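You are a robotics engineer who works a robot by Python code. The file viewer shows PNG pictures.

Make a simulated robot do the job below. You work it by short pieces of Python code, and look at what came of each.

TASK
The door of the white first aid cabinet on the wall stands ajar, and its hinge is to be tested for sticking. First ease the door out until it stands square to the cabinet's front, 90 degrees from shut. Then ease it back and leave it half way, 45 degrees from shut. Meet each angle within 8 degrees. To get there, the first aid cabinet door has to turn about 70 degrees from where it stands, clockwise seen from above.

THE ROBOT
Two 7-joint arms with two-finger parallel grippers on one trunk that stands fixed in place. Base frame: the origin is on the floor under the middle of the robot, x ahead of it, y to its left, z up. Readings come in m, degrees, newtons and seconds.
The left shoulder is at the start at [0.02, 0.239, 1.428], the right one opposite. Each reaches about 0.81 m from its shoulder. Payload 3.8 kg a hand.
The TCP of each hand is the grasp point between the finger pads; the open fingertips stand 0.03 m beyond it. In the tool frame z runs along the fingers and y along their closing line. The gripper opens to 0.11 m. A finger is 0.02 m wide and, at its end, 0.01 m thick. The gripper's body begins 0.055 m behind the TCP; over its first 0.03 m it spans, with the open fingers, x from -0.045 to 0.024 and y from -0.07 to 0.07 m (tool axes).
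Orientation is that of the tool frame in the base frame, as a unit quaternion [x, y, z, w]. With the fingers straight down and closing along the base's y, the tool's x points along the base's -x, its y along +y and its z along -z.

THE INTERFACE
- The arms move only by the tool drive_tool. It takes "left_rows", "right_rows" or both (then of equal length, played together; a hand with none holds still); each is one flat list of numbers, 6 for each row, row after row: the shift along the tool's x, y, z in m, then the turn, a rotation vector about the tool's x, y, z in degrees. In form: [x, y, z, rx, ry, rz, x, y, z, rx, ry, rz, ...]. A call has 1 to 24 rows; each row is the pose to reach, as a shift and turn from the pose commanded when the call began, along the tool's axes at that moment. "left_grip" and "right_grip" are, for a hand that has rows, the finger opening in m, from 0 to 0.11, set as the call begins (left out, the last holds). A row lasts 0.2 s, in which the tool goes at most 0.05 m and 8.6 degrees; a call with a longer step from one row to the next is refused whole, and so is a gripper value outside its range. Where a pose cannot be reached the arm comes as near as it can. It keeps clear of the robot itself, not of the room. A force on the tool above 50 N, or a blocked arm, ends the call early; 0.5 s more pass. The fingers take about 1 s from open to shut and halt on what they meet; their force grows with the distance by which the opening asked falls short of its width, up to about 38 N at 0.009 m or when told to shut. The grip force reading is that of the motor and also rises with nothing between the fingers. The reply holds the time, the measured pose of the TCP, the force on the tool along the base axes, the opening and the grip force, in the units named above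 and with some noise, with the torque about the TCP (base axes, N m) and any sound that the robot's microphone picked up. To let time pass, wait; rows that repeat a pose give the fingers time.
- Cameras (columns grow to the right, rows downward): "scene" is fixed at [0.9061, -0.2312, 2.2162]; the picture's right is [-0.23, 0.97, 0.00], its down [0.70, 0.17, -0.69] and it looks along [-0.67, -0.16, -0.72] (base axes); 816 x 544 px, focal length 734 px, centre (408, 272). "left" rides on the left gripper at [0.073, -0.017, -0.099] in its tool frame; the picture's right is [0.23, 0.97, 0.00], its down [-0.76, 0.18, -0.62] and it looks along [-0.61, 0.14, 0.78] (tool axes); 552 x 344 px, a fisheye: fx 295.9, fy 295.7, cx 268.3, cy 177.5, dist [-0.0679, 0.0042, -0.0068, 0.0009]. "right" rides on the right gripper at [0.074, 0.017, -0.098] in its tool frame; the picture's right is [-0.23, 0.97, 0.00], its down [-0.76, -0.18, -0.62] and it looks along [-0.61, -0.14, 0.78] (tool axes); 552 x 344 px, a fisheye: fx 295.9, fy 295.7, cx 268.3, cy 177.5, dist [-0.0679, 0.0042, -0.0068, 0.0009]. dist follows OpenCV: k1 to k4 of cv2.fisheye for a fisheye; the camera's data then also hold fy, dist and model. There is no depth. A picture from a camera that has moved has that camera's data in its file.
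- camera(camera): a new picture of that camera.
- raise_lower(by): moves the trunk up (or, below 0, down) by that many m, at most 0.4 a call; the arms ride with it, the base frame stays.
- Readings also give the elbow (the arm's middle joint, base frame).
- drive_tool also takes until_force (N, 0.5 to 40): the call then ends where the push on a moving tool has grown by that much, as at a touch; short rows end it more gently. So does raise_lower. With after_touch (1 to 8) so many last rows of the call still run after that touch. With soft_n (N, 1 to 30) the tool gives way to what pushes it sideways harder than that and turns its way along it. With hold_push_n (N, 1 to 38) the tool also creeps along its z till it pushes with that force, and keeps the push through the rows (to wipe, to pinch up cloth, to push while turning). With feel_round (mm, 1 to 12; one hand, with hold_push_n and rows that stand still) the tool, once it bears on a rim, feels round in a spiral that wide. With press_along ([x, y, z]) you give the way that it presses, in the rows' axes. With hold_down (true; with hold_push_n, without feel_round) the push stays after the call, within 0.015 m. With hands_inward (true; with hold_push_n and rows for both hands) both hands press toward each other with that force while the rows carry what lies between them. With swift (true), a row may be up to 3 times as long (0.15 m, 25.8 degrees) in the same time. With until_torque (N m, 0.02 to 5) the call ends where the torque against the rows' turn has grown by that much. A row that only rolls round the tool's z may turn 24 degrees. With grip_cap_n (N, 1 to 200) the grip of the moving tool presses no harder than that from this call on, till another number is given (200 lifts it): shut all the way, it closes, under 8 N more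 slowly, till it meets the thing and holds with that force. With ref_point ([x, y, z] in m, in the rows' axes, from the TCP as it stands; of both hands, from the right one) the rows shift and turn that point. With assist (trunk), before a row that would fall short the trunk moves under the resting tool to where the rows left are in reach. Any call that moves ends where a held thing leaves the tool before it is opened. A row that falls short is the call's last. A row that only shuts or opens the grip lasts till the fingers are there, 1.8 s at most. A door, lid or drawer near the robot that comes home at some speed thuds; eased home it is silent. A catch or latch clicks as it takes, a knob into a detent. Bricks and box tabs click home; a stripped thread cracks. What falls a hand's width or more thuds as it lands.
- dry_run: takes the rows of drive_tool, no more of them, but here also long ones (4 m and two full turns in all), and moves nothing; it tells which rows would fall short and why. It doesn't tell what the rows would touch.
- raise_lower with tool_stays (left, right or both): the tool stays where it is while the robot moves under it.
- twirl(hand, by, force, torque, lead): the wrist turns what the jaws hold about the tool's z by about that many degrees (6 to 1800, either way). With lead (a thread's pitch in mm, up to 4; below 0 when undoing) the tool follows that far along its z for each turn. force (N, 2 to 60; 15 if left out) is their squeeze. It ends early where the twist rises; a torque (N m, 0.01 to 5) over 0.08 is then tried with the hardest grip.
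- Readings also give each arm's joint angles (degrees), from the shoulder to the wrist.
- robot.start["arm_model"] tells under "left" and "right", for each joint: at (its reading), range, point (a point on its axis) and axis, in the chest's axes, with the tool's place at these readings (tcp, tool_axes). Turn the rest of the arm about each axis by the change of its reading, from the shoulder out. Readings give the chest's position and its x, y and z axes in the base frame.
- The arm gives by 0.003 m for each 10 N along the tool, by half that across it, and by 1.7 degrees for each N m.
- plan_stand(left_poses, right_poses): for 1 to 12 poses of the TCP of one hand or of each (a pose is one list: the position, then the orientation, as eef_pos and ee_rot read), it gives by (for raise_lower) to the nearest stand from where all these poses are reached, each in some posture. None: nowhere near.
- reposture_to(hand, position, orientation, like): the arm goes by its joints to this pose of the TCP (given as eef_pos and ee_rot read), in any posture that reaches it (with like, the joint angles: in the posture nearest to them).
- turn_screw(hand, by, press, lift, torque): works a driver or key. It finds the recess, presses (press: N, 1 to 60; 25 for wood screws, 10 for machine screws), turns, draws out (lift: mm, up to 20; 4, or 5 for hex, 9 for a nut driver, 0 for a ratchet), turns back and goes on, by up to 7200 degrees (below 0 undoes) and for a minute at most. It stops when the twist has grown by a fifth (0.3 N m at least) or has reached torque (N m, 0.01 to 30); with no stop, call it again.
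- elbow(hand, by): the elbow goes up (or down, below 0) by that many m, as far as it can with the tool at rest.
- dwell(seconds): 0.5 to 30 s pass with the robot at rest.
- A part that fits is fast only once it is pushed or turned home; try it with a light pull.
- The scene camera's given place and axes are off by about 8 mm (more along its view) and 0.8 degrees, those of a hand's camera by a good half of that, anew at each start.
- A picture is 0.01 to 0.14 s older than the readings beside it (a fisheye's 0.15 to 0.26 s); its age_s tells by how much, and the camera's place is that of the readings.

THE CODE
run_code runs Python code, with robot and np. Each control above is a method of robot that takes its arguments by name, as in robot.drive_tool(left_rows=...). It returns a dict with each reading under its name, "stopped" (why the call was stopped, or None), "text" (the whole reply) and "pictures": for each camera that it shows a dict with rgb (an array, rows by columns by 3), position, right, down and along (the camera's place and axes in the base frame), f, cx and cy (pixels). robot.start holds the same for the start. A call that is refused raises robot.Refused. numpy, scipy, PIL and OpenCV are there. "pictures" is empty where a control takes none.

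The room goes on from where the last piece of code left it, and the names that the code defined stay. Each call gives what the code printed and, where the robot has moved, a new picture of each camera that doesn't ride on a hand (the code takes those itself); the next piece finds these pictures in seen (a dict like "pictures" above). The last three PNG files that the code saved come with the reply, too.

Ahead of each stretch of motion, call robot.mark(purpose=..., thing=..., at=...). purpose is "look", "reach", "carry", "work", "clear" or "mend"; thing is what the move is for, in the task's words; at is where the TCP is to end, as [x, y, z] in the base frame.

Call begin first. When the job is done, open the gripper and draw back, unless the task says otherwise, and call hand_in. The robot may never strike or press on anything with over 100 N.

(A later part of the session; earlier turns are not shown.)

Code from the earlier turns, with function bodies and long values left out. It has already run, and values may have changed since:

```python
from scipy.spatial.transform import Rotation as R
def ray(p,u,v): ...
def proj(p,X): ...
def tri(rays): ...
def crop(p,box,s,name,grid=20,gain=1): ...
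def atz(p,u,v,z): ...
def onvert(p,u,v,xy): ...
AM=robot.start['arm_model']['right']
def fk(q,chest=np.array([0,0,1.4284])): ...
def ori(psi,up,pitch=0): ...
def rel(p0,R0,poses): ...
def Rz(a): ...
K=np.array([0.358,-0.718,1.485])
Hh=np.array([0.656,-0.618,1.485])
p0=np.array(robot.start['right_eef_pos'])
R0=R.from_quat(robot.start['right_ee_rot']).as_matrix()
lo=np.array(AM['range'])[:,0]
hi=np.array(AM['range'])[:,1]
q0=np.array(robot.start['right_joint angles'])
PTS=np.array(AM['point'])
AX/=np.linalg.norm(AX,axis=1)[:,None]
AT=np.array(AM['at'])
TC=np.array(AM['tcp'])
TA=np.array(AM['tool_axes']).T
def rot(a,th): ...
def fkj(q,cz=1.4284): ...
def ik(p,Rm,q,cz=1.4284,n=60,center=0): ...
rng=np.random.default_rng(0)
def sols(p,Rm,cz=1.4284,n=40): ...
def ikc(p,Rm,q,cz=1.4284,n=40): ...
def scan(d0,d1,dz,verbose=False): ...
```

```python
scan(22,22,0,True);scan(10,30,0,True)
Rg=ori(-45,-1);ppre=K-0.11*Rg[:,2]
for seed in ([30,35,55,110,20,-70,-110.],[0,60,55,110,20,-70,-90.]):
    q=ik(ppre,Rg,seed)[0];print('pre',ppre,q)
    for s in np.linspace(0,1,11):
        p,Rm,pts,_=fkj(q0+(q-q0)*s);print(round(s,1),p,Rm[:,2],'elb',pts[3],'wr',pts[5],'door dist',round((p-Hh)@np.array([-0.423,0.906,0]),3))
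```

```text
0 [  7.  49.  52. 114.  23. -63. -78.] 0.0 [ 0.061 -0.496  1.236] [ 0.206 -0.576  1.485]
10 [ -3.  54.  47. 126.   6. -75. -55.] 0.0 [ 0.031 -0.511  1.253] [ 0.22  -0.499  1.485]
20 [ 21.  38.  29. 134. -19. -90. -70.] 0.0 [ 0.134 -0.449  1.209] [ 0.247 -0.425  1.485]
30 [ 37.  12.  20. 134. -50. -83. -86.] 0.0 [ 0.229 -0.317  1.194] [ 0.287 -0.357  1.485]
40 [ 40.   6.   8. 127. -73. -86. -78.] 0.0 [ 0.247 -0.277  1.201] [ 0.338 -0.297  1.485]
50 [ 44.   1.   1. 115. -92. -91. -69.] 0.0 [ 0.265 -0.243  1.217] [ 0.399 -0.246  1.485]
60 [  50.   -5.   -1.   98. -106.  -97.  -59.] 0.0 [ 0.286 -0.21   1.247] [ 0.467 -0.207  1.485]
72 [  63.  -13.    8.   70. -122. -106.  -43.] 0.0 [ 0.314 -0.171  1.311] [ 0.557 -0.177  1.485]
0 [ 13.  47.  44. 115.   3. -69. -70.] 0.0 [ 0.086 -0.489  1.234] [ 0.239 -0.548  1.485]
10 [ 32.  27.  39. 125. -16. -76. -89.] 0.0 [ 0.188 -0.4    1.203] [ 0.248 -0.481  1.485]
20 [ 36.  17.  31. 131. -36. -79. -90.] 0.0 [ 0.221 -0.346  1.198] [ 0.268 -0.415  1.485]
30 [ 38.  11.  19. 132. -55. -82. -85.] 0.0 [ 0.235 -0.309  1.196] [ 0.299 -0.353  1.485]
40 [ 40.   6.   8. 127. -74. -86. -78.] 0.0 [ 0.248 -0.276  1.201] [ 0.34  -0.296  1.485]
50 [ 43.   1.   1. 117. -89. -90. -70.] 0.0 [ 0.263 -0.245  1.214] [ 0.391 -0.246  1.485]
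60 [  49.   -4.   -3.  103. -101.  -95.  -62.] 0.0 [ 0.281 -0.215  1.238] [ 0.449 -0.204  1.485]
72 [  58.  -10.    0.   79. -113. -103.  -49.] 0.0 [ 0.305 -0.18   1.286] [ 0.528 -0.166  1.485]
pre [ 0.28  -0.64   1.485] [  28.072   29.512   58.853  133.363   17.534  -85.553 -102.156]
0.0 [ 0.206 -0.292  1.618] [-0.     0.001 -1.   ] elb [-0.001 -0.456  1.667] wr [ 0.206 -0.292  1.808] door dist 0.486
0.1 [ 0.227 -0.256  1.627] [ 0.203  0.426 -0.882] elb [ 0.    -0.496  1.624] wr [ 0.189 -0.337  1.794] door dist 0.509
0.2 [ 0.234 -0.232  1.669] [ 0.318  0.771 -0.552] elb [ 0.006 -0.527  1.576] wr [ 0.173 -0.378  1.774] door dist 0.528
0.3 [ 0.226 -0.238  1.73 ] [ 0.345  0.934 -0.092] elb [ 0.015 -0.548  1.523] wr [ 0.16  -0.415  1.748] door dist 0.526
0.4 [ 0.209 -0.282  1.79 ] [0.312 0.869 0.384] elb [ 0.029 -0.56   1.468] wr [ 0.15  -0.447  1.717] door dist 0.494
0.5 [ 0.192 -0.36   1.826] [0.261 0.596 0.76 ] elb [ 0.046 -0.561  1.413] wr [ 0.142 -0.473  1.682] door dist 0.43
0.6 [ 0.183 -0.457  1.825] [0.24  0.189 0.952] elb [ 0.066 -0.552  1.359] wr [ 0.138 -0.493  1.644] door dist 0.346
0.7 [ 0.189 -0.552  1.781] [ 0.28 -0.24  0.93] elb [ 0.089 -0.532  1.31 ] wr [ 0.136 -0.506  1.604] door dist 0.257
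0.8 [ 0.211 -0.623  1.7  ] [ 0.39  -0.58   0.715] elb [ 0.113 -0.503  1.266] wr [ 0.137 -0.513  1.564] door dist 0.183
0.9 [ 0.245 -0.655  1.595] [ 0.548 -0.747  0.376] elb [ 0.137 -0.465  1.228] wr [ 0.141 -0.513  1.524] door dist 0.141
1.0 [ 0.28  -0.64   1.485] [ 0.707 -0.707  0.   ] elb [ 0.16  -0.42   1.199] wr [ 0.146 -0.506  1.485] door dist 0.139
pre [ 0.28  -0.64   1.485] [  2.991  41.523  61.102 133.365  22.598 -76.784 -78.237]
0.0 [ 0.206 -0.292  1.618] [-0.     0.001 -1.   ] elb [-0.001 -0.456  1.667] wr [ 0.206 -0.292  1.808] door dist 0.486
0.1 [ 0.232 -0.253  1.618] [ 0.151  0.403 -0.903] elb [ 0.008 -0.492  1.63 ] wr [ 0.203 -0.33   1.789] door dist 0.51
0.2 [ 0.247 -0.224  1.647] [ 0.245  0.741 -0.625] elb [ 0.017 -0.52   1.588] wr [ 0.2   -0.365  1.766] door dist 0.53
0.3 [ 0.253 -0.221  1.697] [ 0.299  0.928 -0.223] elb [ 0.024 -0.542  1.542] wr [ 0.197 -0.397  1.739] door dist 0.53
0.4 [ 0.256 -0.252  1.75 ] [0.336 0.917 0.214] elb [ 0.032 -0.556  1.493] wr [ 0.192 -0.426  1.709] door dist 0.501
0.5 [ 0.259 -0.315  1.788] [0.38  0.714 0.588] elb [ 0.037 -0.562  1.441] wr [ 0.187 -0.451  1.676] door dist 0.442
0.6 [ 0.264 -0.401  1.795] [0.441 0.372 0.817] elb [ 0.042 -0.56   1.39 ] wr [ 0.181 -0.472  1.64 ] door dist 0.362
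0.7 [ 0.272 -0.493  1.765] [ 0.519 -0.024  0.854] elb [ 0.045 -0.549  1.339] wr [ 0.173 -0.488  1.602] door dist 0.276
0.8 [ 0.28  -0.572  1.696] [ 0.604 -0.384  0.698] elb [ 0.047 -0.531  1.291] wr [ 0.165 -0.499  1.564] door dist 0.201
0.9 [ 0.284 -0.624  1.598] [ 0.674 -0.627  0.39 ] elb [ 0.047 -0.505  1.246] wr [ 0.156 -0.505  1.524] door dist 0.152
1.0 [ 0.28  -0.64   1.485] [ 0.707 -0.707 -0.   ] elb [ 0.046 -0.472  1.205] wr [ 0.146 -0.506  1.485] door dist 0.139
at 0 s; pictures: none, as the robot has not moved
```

```python
Rg=ori(-44,-1);ppre=K-0.11*Rg[:,2]
ql=ik(ppre,Rg,[8,42,58,133,20,-78,-85.])[0];print(ql)
robot.mark(purpose='reach',thing='knob of the first aid cabinet door',at=[float(v) for v in K-0.018*Rg[:,2]])
try:
    r=robot.reposture_to(hand='right',position=[float(v) for v in ppre],orientation=[float(v) for v in R.from_matrix(Rg).as_quat()],like=[float(v) for v in ql])
    print(r['text'])
    P1=robot.camera(camera='right')['pictures']['right']
    print(proj(P1,K))
    crop(P1,(0,0,552,344),3,'a.png',grid=50)
except robot.Refused as e: print('refused',e)
```

```text
[  8.415  39.104  61.12  132.981  23.755 -78.473 -84.161]
t: 1.3
left_eef_pos: [0.2918, -0.0038, 1.6202]
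left_ee_rot: [0.0, 1.0, 0.0, 0.001]
left_wrist_force: [-0.2, 0.2, 0.2]
left_torque: [-0.03, -0.03, 0.01]
left_gripper_width: 0.1101
left_grip_force: 0.1
left_joint angles: [135.7, 7.5, -76.7, 75.2, -46.6, 115.1, -96.5]
left_elbow: [0.2404, 0.2536, 1.6664]
right_eef_pos: [0.22, -0.2835, 1.6099]
right_ee_rot: [0.086, 0.995, 0.053, 0.023]
right_wrist_force: [0.5, 0.5, -0.4]
right_torque: [-0.01, 0.0, 0.0]
right_gripper_width: 0.1099
right_grip_force: 0.1
right_joint angles: [12.7, 133.9, 34.7, 106.1, -26.4, 105.5, -130.7]
right_elbow: [-0.0096, -0.4594, 1.6631]
trunk travel left (down, up): [-0.525, 0.045]
chest position: [0.0003, 0.001, 1.4285]
chest axes: [[1.0, 0.0, -0.0001], [0.0, 1.0, -0.0003], [0.0001, 0.0003, 1.0]]
stops so far: 1
stopped (left hand): the arm was blocked (arm near the robot's body); the commanded pose is now the measured one
[ 61.822 278.78 ]
at 1 s; pictures: scene, a.png
```

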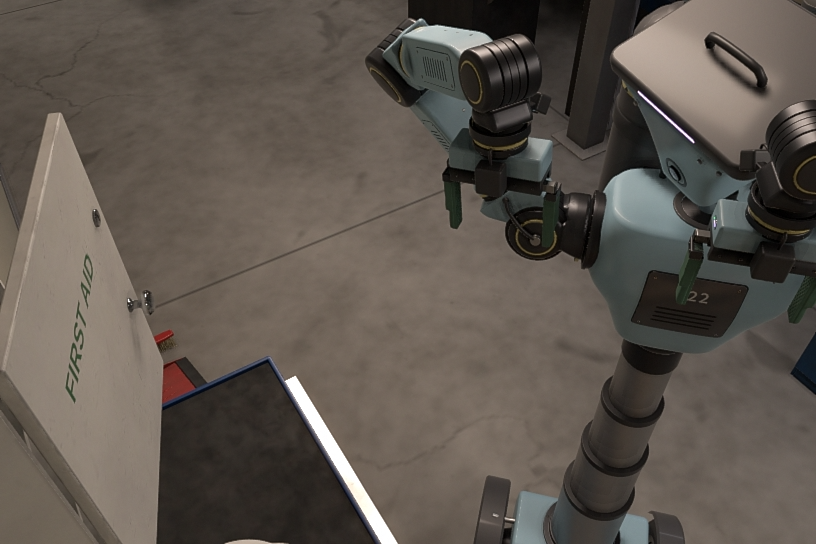

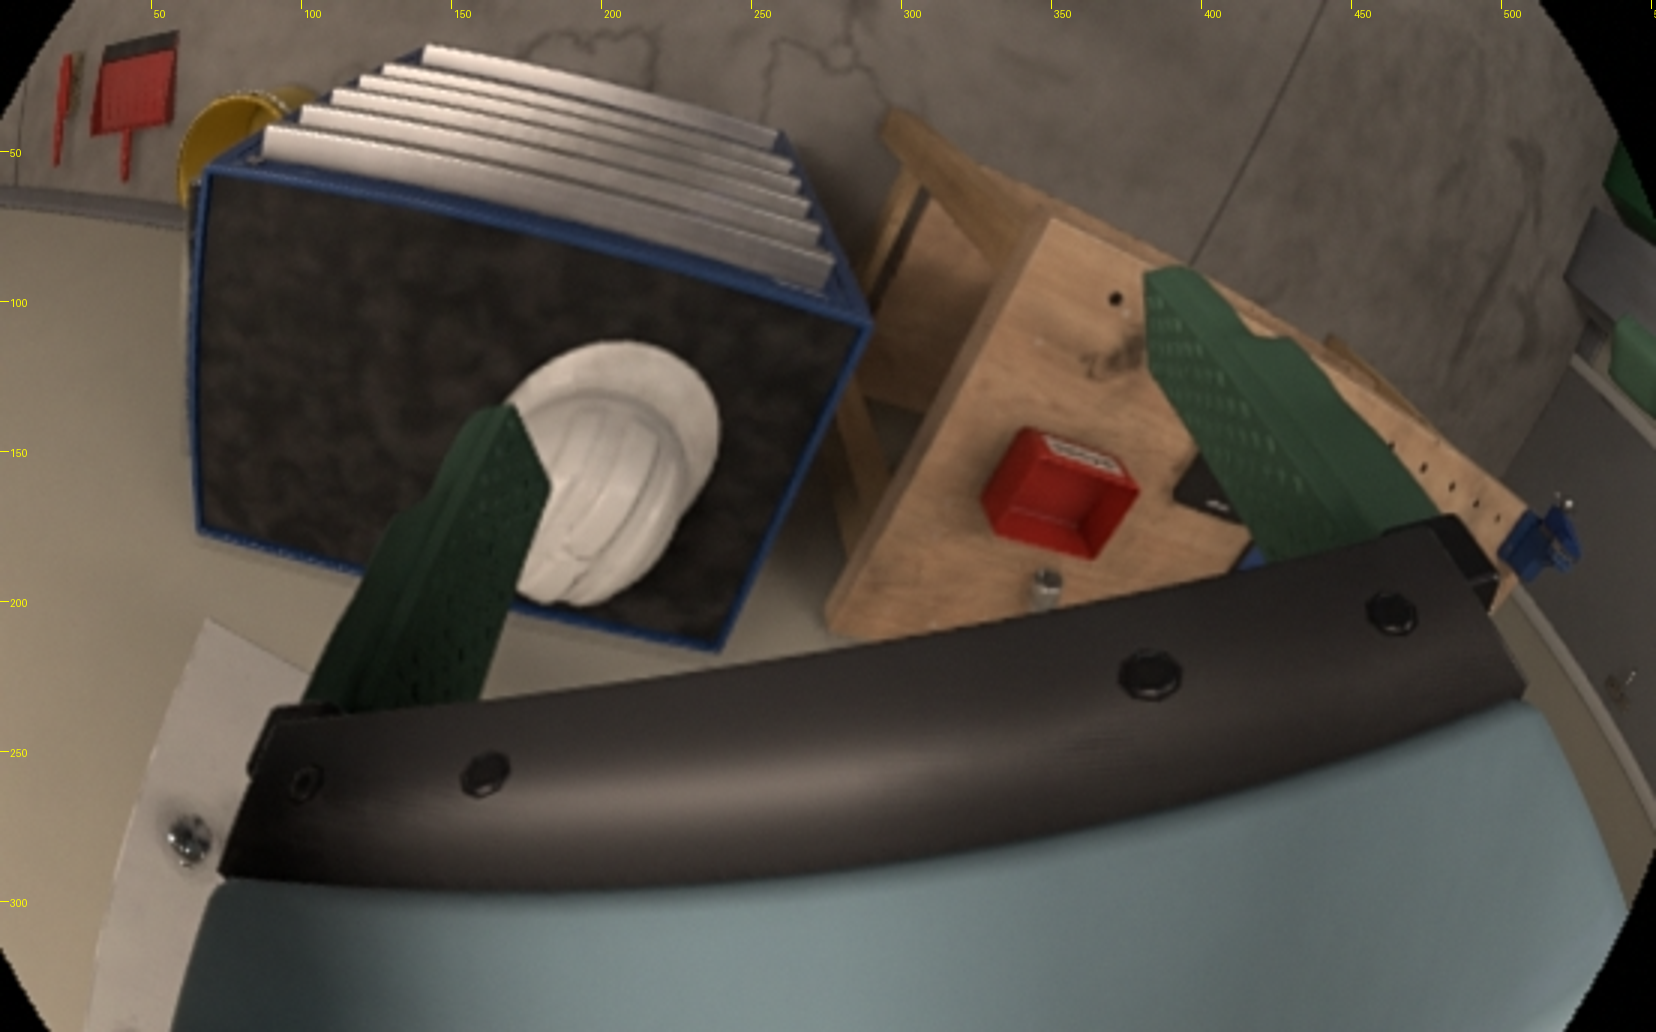

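```python
print(r['stopped'])
def pose(r,h='right'): return np.array(r[h+'_eef_pos']),R.from_quat(r[h+'_ee_rot']).as_matrix()
print(robot.dry_run(left_rows=[0,0,0,0,0,0])['text'])
print(robot.dry_run(right_rows=[0,0,0,0,0,0])['text'])
print(robot.dry_run(left_rows=[-0.03,0,0,0,0,0,-0.06,0.05,0.02,0,0,0])['text'])
p1,R1=pose(r)
print(robot.dry_run(right_rows=rel(p1,R1,[(ppre,Rg)]))['text'])
crop(seen['scene'],(340,0,816,340),3,'a.png',grid=50,gain=1.3)
```

```text
stopped (left hand): the arm was blocked (arm near the robot's body); the commanded pose is now the measured one
every row is in reach
every row is in reach
every row is in reach
right hand would fall short: row 1 (row 1: joint 5, 7 at its end (1 is at the shoulder); short by 0.014 m and 4.0 degrees; another posture of the arm reaches the last pose; with assist the robot looks for a place from which the rows are in reach)
at 1 s; pictures: scene, a.png
```

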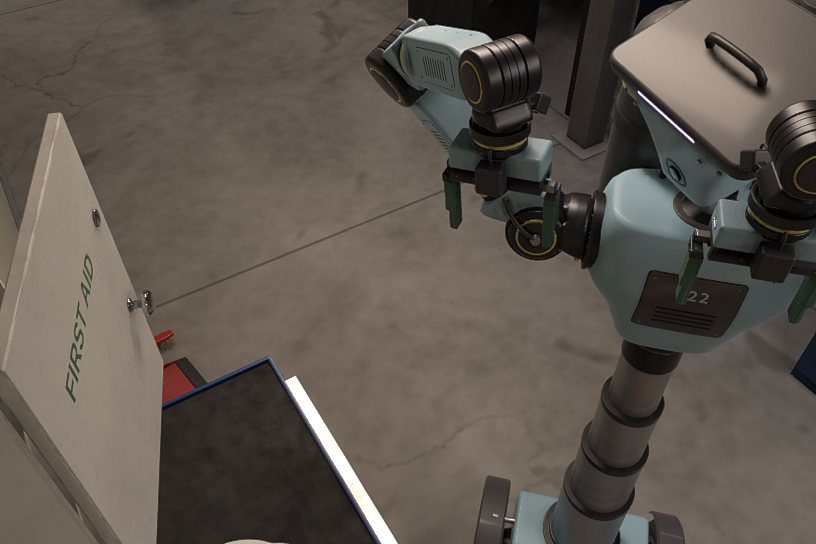

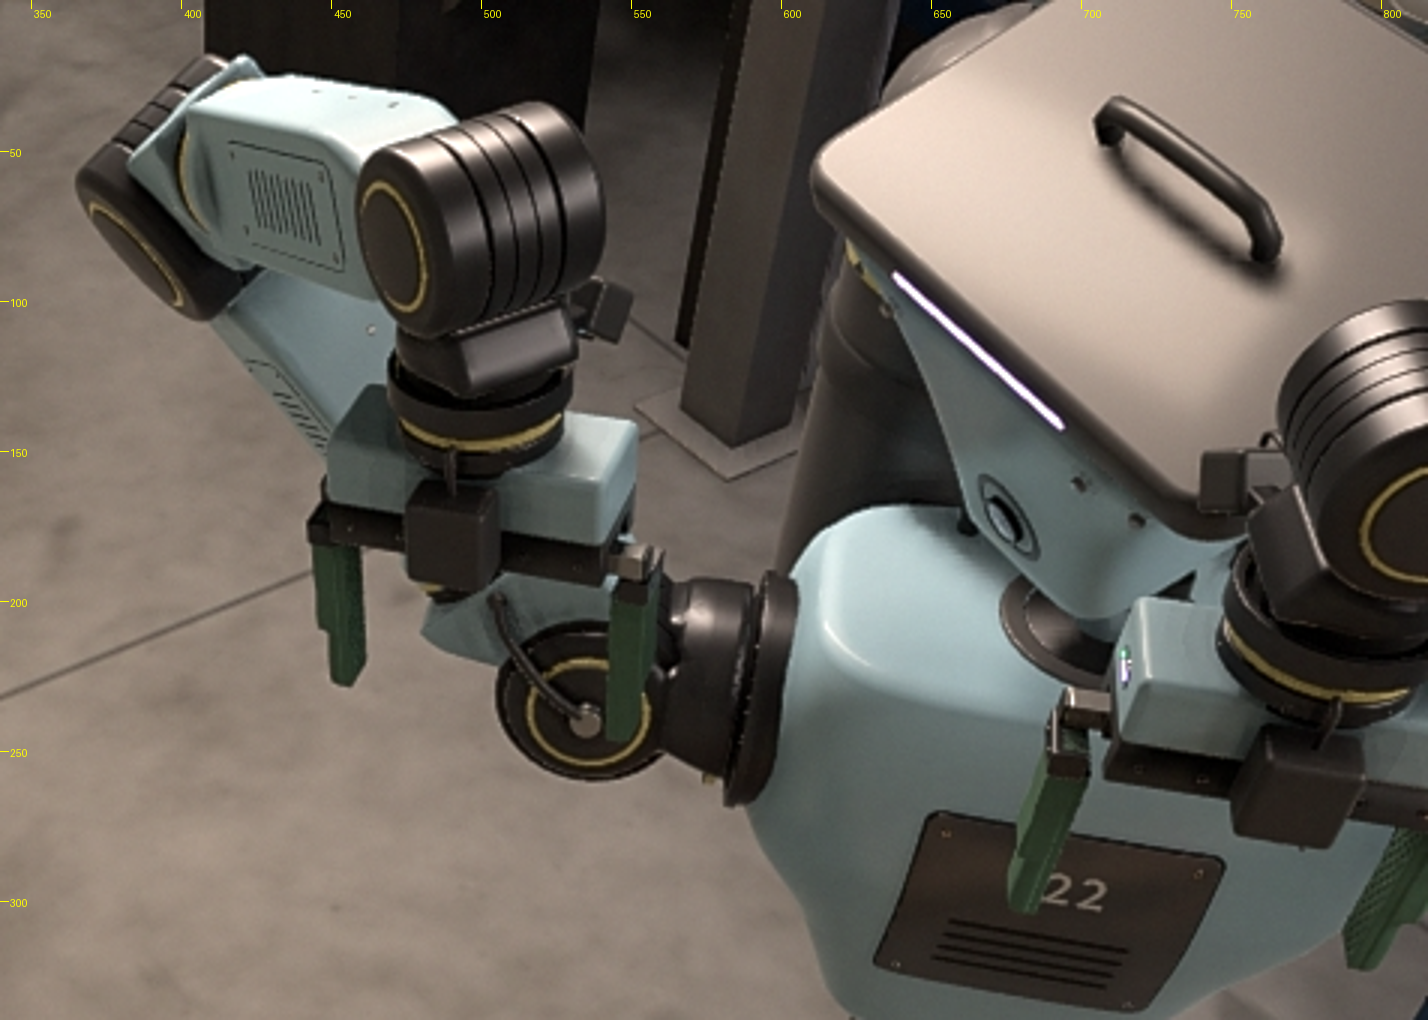

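```python
for z in (1.6,1.65,1.7,1.75):
    print(z,atz(P0_scene,611,57,z),atz(P0_scene,742,177,z),atz(P0_scene,735,57,z+0.03))
for d in ([0.01,0,0],[0.02,0,0],[0.03,0,0],[0.05,0,0],[0,0,0.02],[0,0.02,0],[0,-0.02,0],[-0.05,0,0]):
    print(d,robot.dry_run(left_rows=d+[0,0,0])['text'])
PL=robot.camera(camera='left')['pictures']['left'];crop(PL,(0,0,552,344),2,'a.png',grid=50,gain=1.3)
```

```text
1.6 [-0.205 -0.159  1.6  ] [0.064 0.023 1.6  ] [-0.195  0.022  1.63 ]
1.65 [-0.115 -0.165  1.65 ] [0.133 0.003 1.65 ] [-0.101  0.001  1.68 ]
1.7 [-0.025 -0.17   1.7  ] [ 0.201 -0.018  1.7  ] [-0.007 -0.021  1.73 ]
1.75 [ 0.065 -0.176  1.75 ] [ 0.269 -0.039  1.75 ] [ 0.087 -0.043  1.78 ]
[0.01, 0, 0] left hand would fall short: row 1 (row 1: the arm would meet the robot's body; short by 0.01 m and 0.0 degrees; the last pose is in reach with the trunk moved by -0.05 m; with assist the robot looks for a place from which the rows are in reach)
[0.02, 0, 0] left hand would fall short: row 1 (row 1: the arm would meet the robot's body; short by 0.02 m and 0.0 degrees; the last pose is in reach with the trunk moved by -0.05 m; with assist the robot looks for a place from which the rows are in reach)
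[0.03, 0, 0] left hand would fall short: row 1 (row 1: the arm would meet the robot's body; short by 0.03 m and 0.0 degrees; the last pose is in reach with the trunk moved by -0.05 m; with assist the robot looks for a place from which the rows are in reach)
[0.05, 0, 0] left hand would fall short: row 1 (row 1: the arm would meet the robot's body; short by 0.05 m and 0.0 degrees; the last pose is in reach with the trunk moved by -0.05 m; with assist the robot looks for a place from which the rows are in reach)
[0, 0, 0.02] left hand would fall short: row 1 (row 1: the arm would meet the robot's body; short by 0.02 m and 0.0 degrees; the last pose is in reach with the trunk moved by -0.05 m; with assist the robot looks for a place from which the rows are in reach)
[0, 0.02, 0] every row is in reach
[0, -0.02, 0] every row is in reach
[-0.05, 0, 0] every row is in reach
at 1 s; pictures: scene, a.png
```

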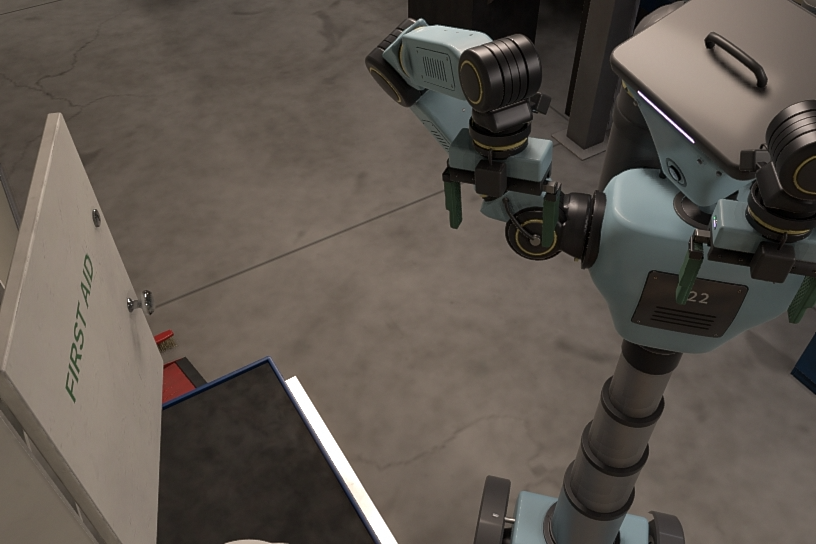

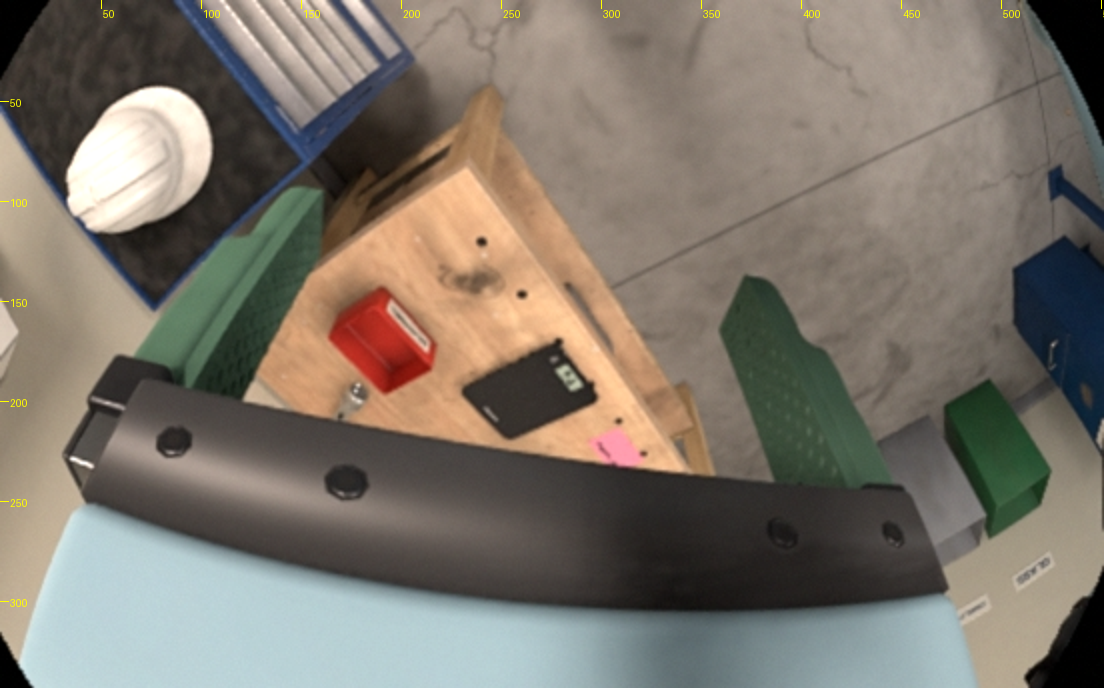

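```python
rows=[-0.025,0.01,0,0,0,0,-0.05,0.02,0,0,0,0]
t=robot.dry_run(left_rows=rows)['text'];print(t)
if t.startswith('every'):
    robot.mark(purpose='mend',thing='idle left hand, away from the robot head so the right arm may move',at=[0.342,0.016,1.62])
    r=robot.drive_tool(left_rows=rows);print(r['stopped'],r['left_eef_pos'])
    if not r['stopped']:
        robot.mark(purpose='reach',thing='knob of the first aid cabinet door',at=[float(v) for v in K-0.018*Rg[:,2]])
        try:
            r=robot.reposture_to(hand='right',position=[float(v) for v in ppre],orientation=[float(v) for v in R.from_matrix(Rg).as_quat()],like=[float(v) for v in ql])
            print(r['text'])
            P2=robot.camera(camera='right')['pictures']['right']
            print(proj(P2,K))
            crop(P2,(0,0,552,344),3,'a.png',grid=50)
        except robot.Refused as e: print('refused',e)
```

```text
every row is in reach
None [0.3408, 0.0162, 1.6188]
t: 6.2
left_eef_pos: [0.3405, 0.0162, 1.6191]
left_ee_rot: [0.0, 1.0, 0.0, 0.001]
left_wrist_force: [0.8, 0.1, 0.5]
left_torque: [-0.02, 0.01, 0.04]
left_gripper_width: 0.1101
left_grip_force: 0.1
left_joint angles: [136.1, 8.6, -83.9, 68.8, -48.6, 115.2, -107.5]
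left_elbow: [0.2424, 0.2567, 1.6653]
right_eef_pos: [0.2787, -0.6417, 1.4853]
right_ee_rot: [-0.278, 0.652, -0.649, 0.275]
right_wrist_force: [0.0, 0.2, 0.3]
right_torque: [0.01, 0.02, -0.03]
right_gripper_width: 0.1099
right_grip_force: 0.2
right_joint angles: [64.1, 132.8, -67.1, 132.9, 6.5, -47.1, 12.5]
right_elbow: [-0.1525, -0.4943, 1.5286]
trunk travel left (down, up): [-0.525, 0.045]
chest position: [0.0004, -0.0001, 1.4313]
chest axes: [[1.0, 0.0, 0.0], [0.0, 1.0, -0.0001], [0.0, 0.0001, 1.0]]
stops so far: 1
[268.428  83.917]
at 6 s; pictures: scene, a.png
```

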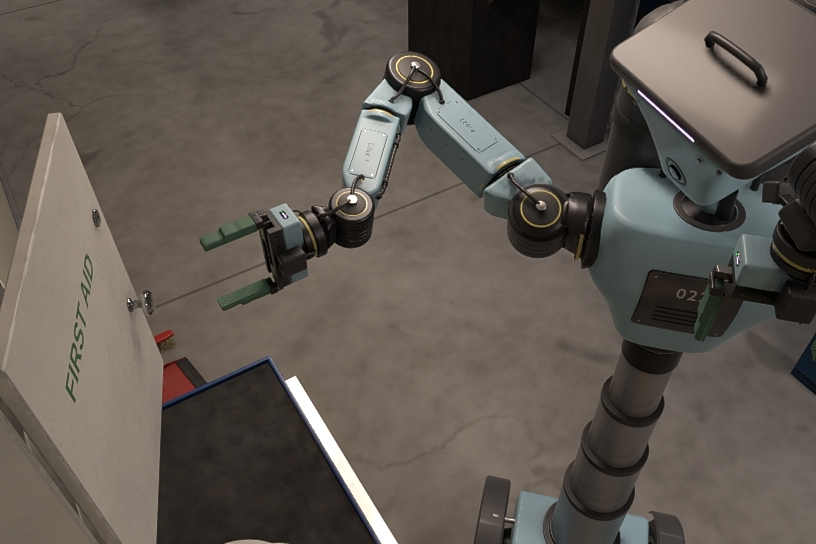

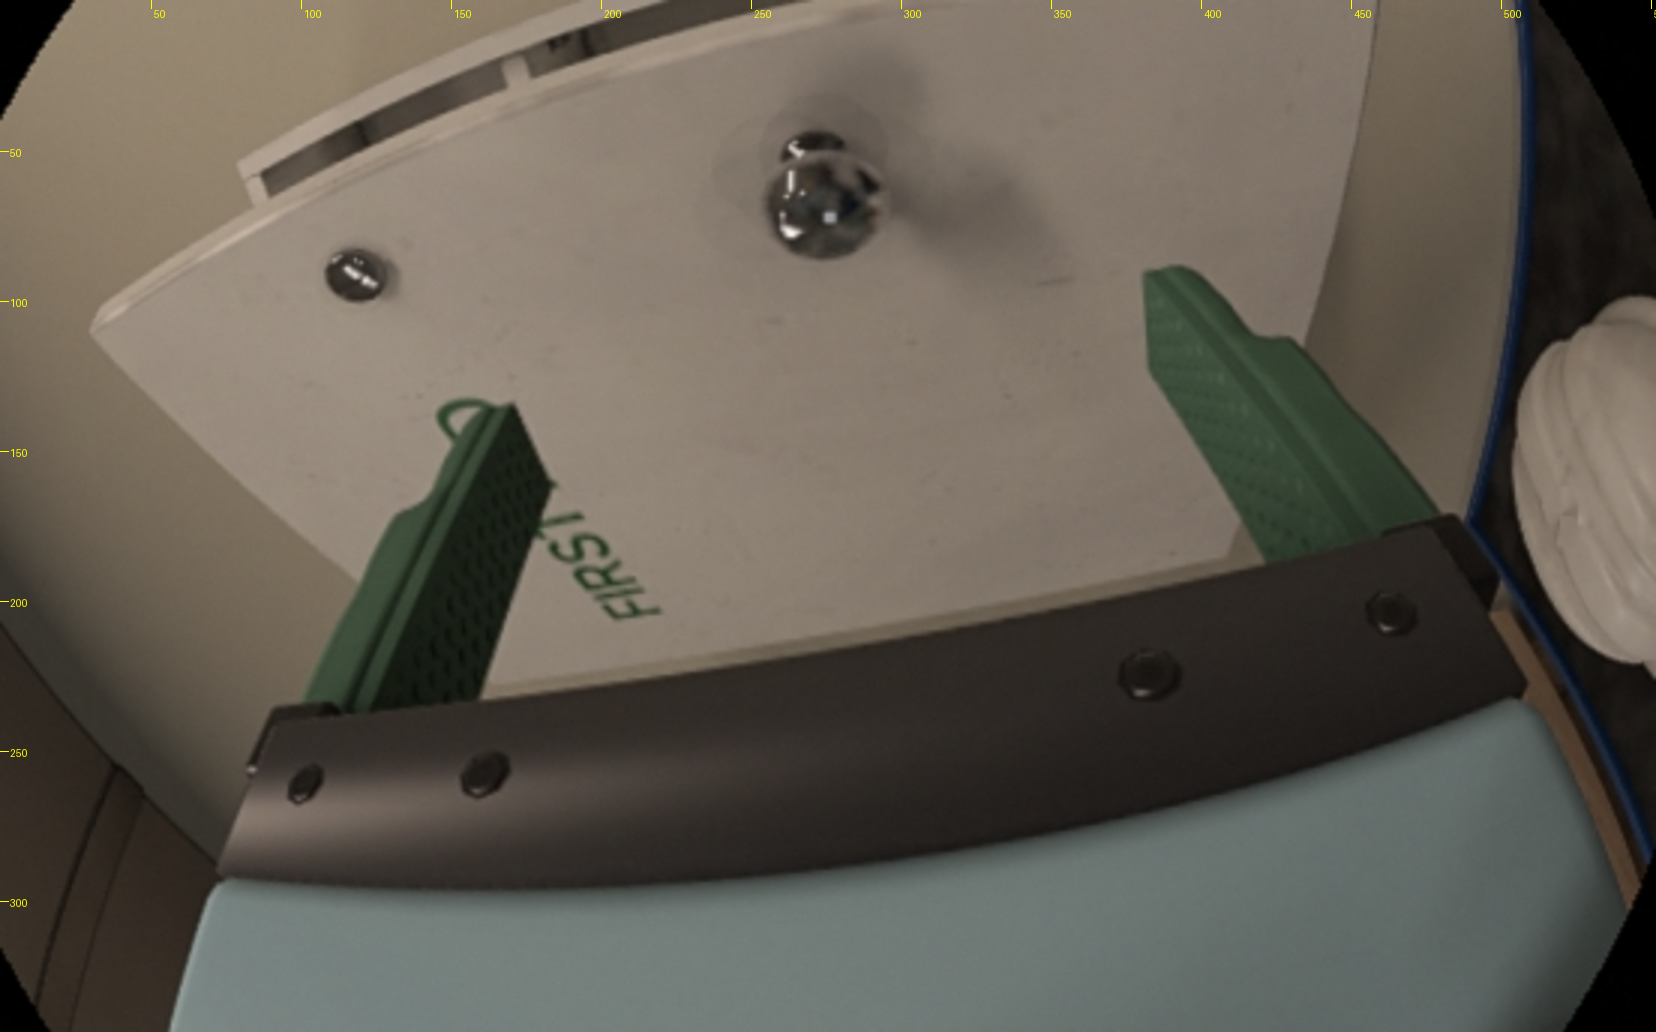

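```python
crop(P2,(220,10,330,110),9,'a.png',grid=10,gain=1.5)
crop(P2,(10,20,240,240),5,'b.png',grid=10,gain=1.5)
S2=seen['scene']
crop(S2,(110,180,310,330),6,'c.png',grid=10,gain=1.3)
p2,R2=pose(r)
for d0,d1 in [(21,21),(21,30),(21,40),(10,40),(10,50),(30,30)]:
    poses=[]
    for a in [0,8,16,24,32,40,48,56,64,70,74]:
        psi=-65-a+d0+(d1-d0)*a/70
        Rm=ori(psi,-1);k=Hh+Rz(-a)@(K-Hh);poses.append((k-0.018*Rm[:,2],Rm))
    print(d0,d1,robot.dry_run(right_rows=rel(p2,R2,poses))['text'])
```

```text
21 21 right hand would fall short: row 7, 8, 9, 10, 11 (row 7: joint 2, 6 at its end (1 is at the shoulder); short by 0.032 m and 5.0 degrees; another posture of the arm reaches the last pose; with assist the robot looks for a place from which the rows are in reach)
21 30 right hand would fall short: row 7, 8, 9, 10, 11 (row 7: joint 2, 6 at its end (1 is at the shoulder); short by 0.017 m and 3.0 degrees; another posture of the arm reaches the last pose; with assist the robot looks for a place from which the rows are in reach)
21 40 right hand would fall short: row 8, 9, 10, 11 (row 8: joint 2, 6 at its end (1 is at the shoulder); short by 0.043 m and 6.0 degrees; another posture of the arm reaches the last pose; with assist the robot looks for a place from which the rows are in reach)
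10 40 right hand would fall short: row 7, 8, 9, 10, 11 (row 7: joint 2, 6 at its end (1 is at the shoulder); short by 0.009 m and 1.0 degrees; another posture of the arm reaches the last pose; with assist the robot looks for a place from which the rows are in reach)
10 50 right hand would fall short: row 8, 9, 10, 11 (row 8: joint 2, 6 at its end (1 is at the shoulder); short by 0.03 m and 2.0 degrees; another posture of the arm reaches the last pose; with assist the robot looks for a place from which the rows are in reach)
30 30 right hand would fall short: row 7, 8, 9, 10, 11 (row 7: joint 2, 6 at its end (1 is at the shoulder); short by 0.009 m and 2.0 degrees; another posture of the arm reaches the last pose; with assist the robot looks for a place from which the rows are in reach)
at 6 s; pictures: scene, a.png, b.png, c.png
```

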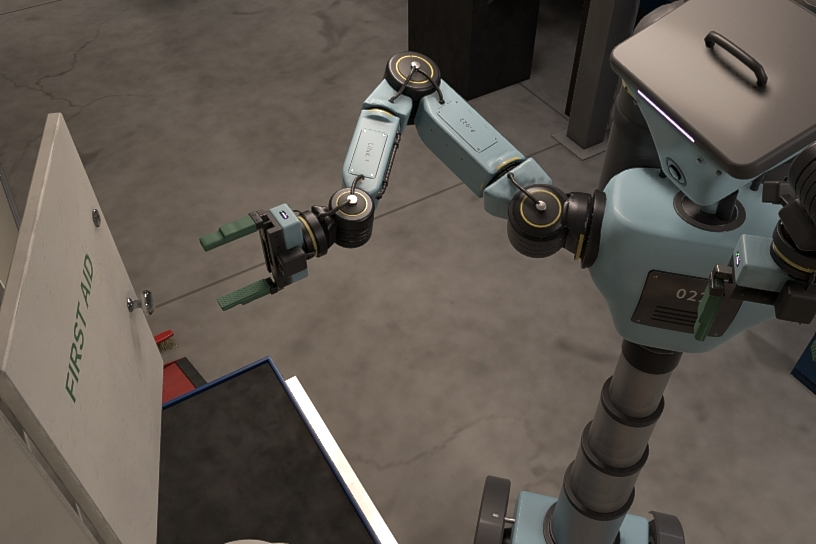

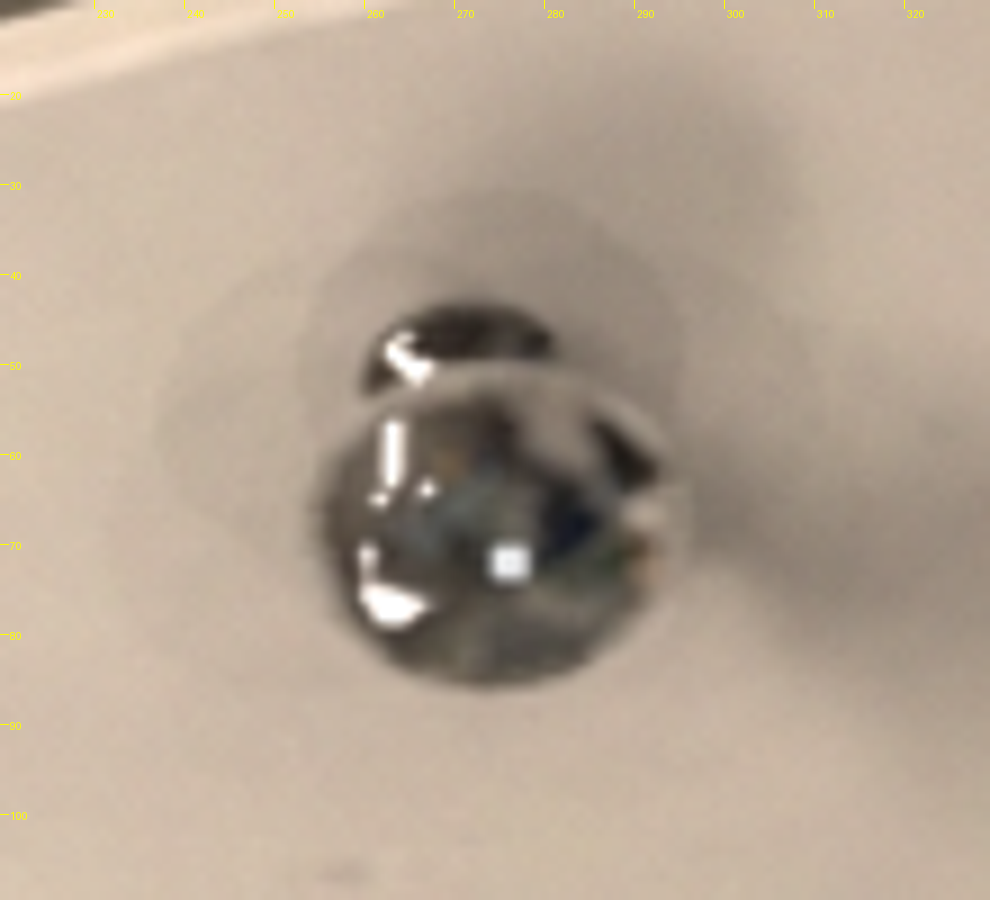

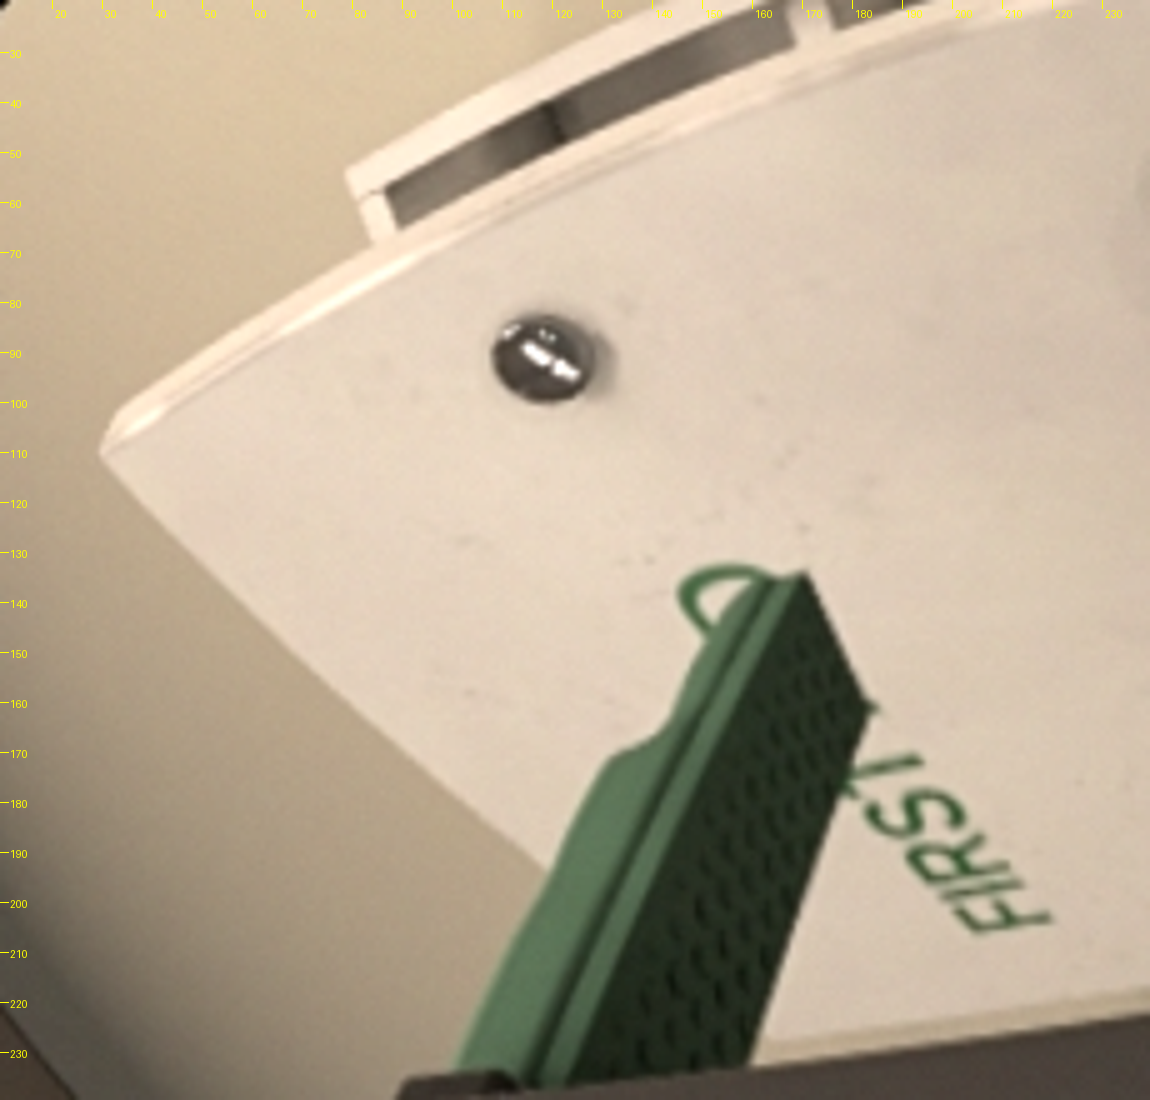

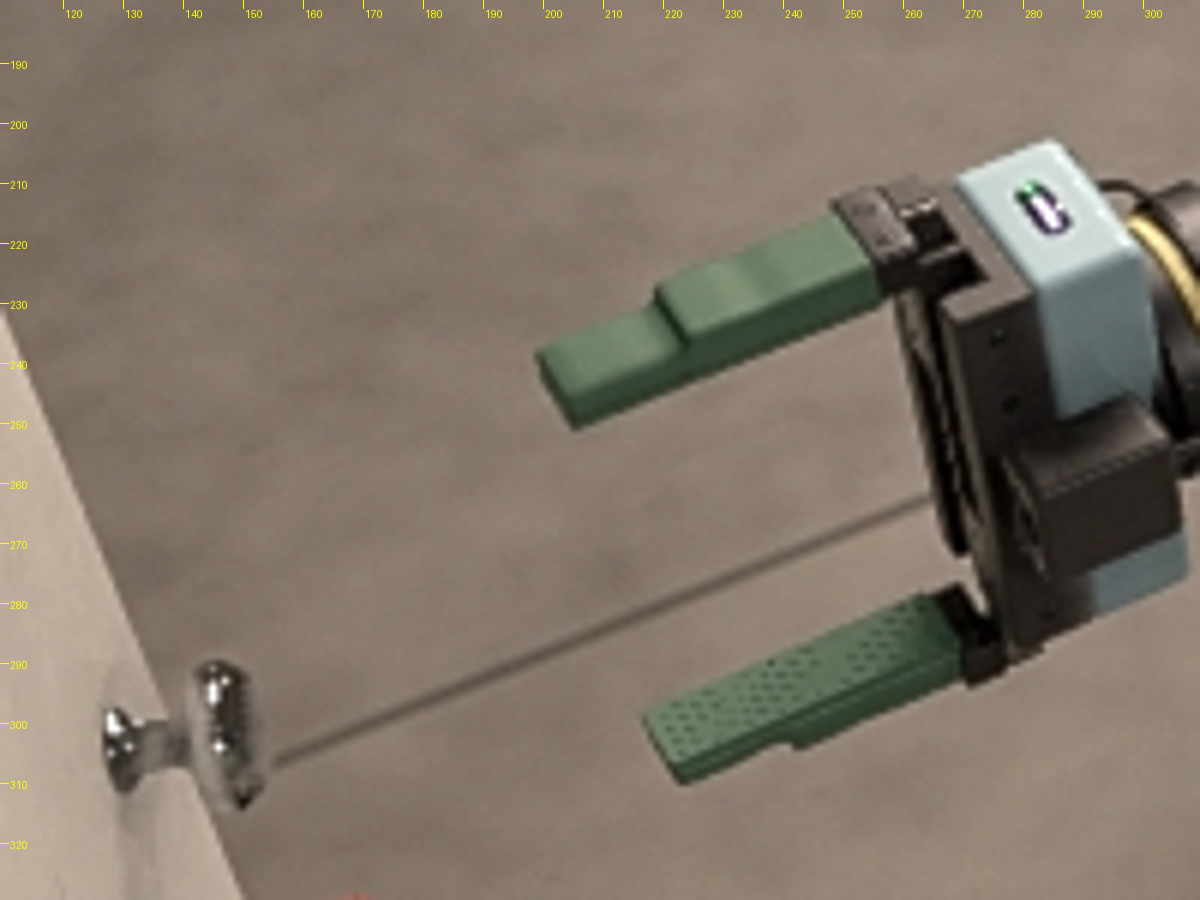

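```python
q2=np.array(r['right_joint angles'])
for seed in ([-40,55,75,133,20,-55,-40.],[-10,47,62,133,20,-70,-65.],[30,30,58,133,18,-85,-100.]):
    q=ik(p2,R2,seed,1.4313)[0];print('to',q)
    for s in np.linspace(0,1,6)[1:-1]:
        p,Rm,pts,_=fkj(q2+(q-q2)*s,1.4313);print('  ',round(s,1),p,round(np.linalg.norm(p-p2),3),Rm[:,2],'door dist',round((p-Hh)@np.array([-0.423,0.906,0]),3))
def arc(d0,d1,dz=0,As=(0,8,16,24,32,40,48,56,64,70,74)):
    poses=[]
    for a in As:
        psi=-65-a+d0+(d1-d0)*a/70
        Rm=ori(psi,-1);k=Hh+Rz(-a)@(K-Hh);poses.append((k-0.018*Rm[:,2]-[0,0,dz],Rm))
    return poses
for dz in (0.04,0,-0.1,-0.2,-0.3):
  for d0,d1 in [(21,40),(21,60),(21,75),(45,45),(60,60),(70,70)]:
    t=robot.dry_run(right_rows=rel(p2,R2,[(p2-[0,0,dz],R2)]+arc(d0,d1,dz)))['text']
    print(dz,d0,d1,t[:150].replace('right hand would fall short','short').replace('(1 is at the shoulder)',''))
```

```text
to [-44.001  52.868  79.341 133.022  24.414 -61.143 -44.919]
   0.2 [ 0.404 -0.519  1.521] 0.179 [ 0.906 -0.421  0.04 ] door dist 0.196
   0.4 [ 0.457 -0.425  1.525] 0.283 [ 0.976 -0.212  0.056] door dist 0.259
   0.6 [ 0.457 -0.426  1.525] 0.283 [ 0.977 -0.199  0.078] door dist 0.258
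   0.8 [ 0.406 -0.519  1.506] 0.178 [ 0.917 -0.395  0.055] door dist 0.195
to [-11.729  46.176  66.133 133.021  25.677 -71.149 -67.981]
   0.2 [ 0.395 -0.527  1.54 ] 0.172 [ 0.887 -0.452  0.093] door dist 0.193
   0.4 [ 0.44  -0.441  1.571] 0.272 [ 0.947 -0.278  0.163] door dist 0.252
   0.6 [ 0.434 -0.44   1.588] 0.275 [ 0.94  -0.273  0.205] door dist 0.255
   0.8 [ 0.388 -0.525  1.563] 0.178 [ 0.883 -0.442  0.159] door dist 0.197
to [  27.353   29.85    60.022  133.017   19.592  -85.772 -102.581]
   0.2 [ 0.387 -0.525  1.575] 0.182 [ 0.863 -0.465  0.199] door dist 0.198
   0.4 [ 0.406 -0.446  1.649] 0.286 [ 0.87  -0.334  0.363] door dist 0.262
   0.6 [ 0.375 -0.459  1.685] 0.288 [ 0.818 -0.384  0.429] door dist 0.263
   0.8 [ 0.332 -0.55   1.638] 0.186 [ 0.771 -0.554  0.313] door dist 0.199
0.04 21 40 short: row 8, 9, 10, 11, 12 (row 8: joint 2, 6 at its end ; short by 0.004 m and 1.0 degrees; another post
0.04 21 60 every row is in reach
0.04 21 75 short: row 7, 8 (row 7: joint 4 at its end ; short by 0.045 m and 2.0 degrees; another posture of the arm 
0.04 45 45 short: row 7 (row 7: joint 4 at its end ; short by 0.047 m and 8.0 degrees; another posture of the arm rea
0.04 60 60 short: row 6, 7, 8, 9, 10, 11, 12 (row 6: joint 4 at its end ; short by 0.006 m and 1.0 degrees; another p
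0.04 70 70 short: row 7, 8, 9, 10, 11, 12 (row 7: joint 4 at its end ; short by 0.036 m and 6.0 degrees; another post
0 21 40 short: row 9, 10, 11, 12 (row 9: joint 2, 6 at its end ; short by 0.045 m and 6.0 degrees; another posture
0 21 60 short: row 10, 11, 12 (row 10: joint 2, 6 at its end ; short by 0.034 m and 3.0 degrees; another posture o
0 21 75 short: row 7 (row 7: joint 4 at its end ; short by 0.022 m and 1.0 degrees; another posture of the arm rea
0 45 45 short: row 9, 10, 11, 12 (row 9: joint 2, 6 at its end ; short by 0.013 m and 2.0 degrees; another posture
0 60 60 short: row 7, 8, 9, 10 (row 7: joint 4 at its end ; short by 0.043 m and 8.0 degrees; another posture of t
0 70 70 short: row 7, 8, 9, 10, 11, 12 (row 7: joint 4 at its end ; short by 0.028 m and 5.0 degrees; another post
-0.1 21 40 short: row 9, 10, 11, 12 (row 9: joint 2, 6 at its end ; short by 0.035 m and 5.0 degrees; another posture
-0.1 21 60 every row is in reach
-0.1 21 75 every row is in reach
-0.1 45 45 short: row 9, 10, 11, 12 (row 9: joint 2, 6 at its end ; short by 0.004 m and 1.0 degrees; another posture
-0.1 60 60 every row is in reach
-0.1 70 70 every row is in reach
-0.2 21 40 every row is in reach
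-0.2 21 60 every row is in reach
-0.2 21 75 every row is in reach
-0.2 45 45 short: row 10, 11, 12 (row 10: joint 3, 6 at its end ; short by 0.005 m and 1.0 degrees; another posture o
-0.2 60 60 short: row 11, 12 (row 11: joint 2, 6 at its end ; short by 0.031 m and 5.0 degrees; another posture of th
-0.2 70 70 every row is in reach
-0.3 21 40 every row is in reach
-0.3 21 60 every row is in reach
-0.3 21 75 every row is in reach
-0.3 45 45 every row is in reach
-0.3 60 60 every row is in reach
-0.3 70 70 every row is in reach
at 6 s; pictures: scene
```

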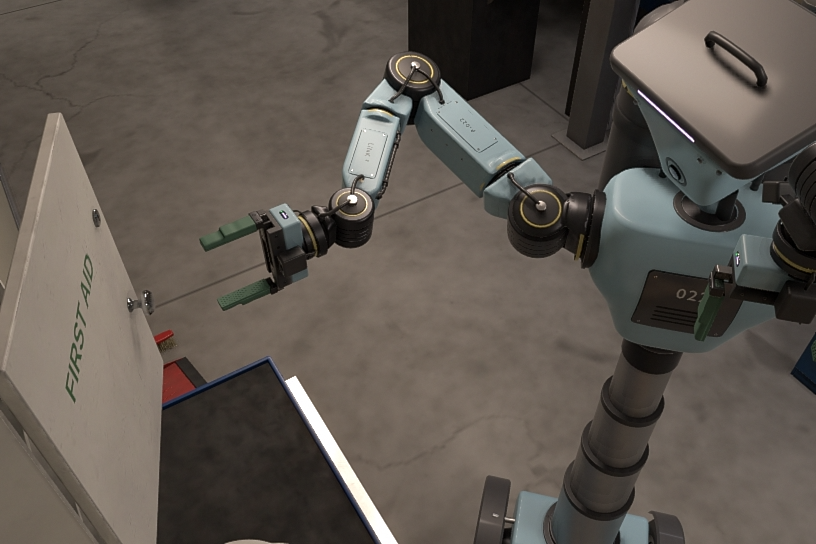

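```python
for dz in (-0.1,-0.15,-0.2,-0.25,-0.3,-0.35):
  o=[]
  for d0 in (25,30,35,40,45,50,55,60):
    t=robot.dry_run(right_rows=rel(p2,R2,[(p2-[0,0,dz*s],R2) for s in (.33,.66,1)]+arc(d0,d0,dz,(0,6,12,18,24,30,36,42,48,54,60,66,71,75,60,45,25))))['text']
    o.append((d0,'ok' if t.startswith('every') else t.split('(row ')[1][:16]))
  print(dz,o)
crop(P2,(350,60,470,200),7,'a.png',grid=10,gain=1.5)
crop(P1,(10,190,130,344),7,'b.png',grid=10,gain=1.5)
for sy in (-1,1):
  for sx in (-1,1):
    X=p2+R2@np.array([sx*.01,sy*.055,.03]);print(sx,sy,proj(P2,X),proj(S2,X))
```

```text
-0.1 [(25, '12: joint 2, 6 a'), (30, '12: joint 2, 6 a'), (35, '13: joint 2, 6 a'), (40, '13: joint 2, 6 a'), (45, '14: joint 2, 6 a'), (50, '14: joint 2, 6 a'), (55, '16: joint 3, 6 a'), (60, 'ok')]
-0.15 [(25, '12: joint 2, 6 a'), (30, '13: joint 2, 6 a'), (35, '13: joint 2, 6 a'), (40, '13: joint 2, 6 a'), (45, '14: joint 2, 6 a'), (50, '16: joint 3, 6 a'), (55, '17: joint 3, 6 a'), (60, 'ok')]
-0.2 [(25, 'ok'), (30, '13: joint 2, 6 a'), (35, '13: joint 2, 6 a'), (40, '13: joint 2, 6 a'), (45, '15: joint 3, 6 a'), (50, '17: joint 3, 6 a'), (55, 'ok'), (60, '15: joint 2, 6 a')]
-0.25 [(25, '17: joint 6 at i'), (30, 'ok'), (35, '14: joint 3, 6 a'), (40, '15: joint 3, 6 a'), (45, '16: joint 3, 6 a'), (50, 'ok'), (55, 'ok'), (60, 'ok')]
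-0.3 [(25, '16: the arm is s'), (30, '17: the arm is s'), (35, '17: the arm is s'), (40, 'ok'), (45, 'ok'), (50, 'ok'), (55, 'ok'), (60, 'ok')]
-0.35 [(25, '15: the arm is s'), (30, '16: the arm is s'), (35, '16: the arm is s'), (40, '17: the arm is s'), (45, '17: the arm is s'), (50, 'ok'), (55, 'ok'), (60, '4: the arm is st')]
-1 -1 [179.207 173.088] [197.358 252.061]
1 -1 [165.265 144.571] [191.684 243.06 ]
-1 1 [374.491 135.472] [213.853 306.955]
1 1 [372.637 101.764] [208.43  298.035]
at 6 s; pictures: scene, a.png, b.png
```

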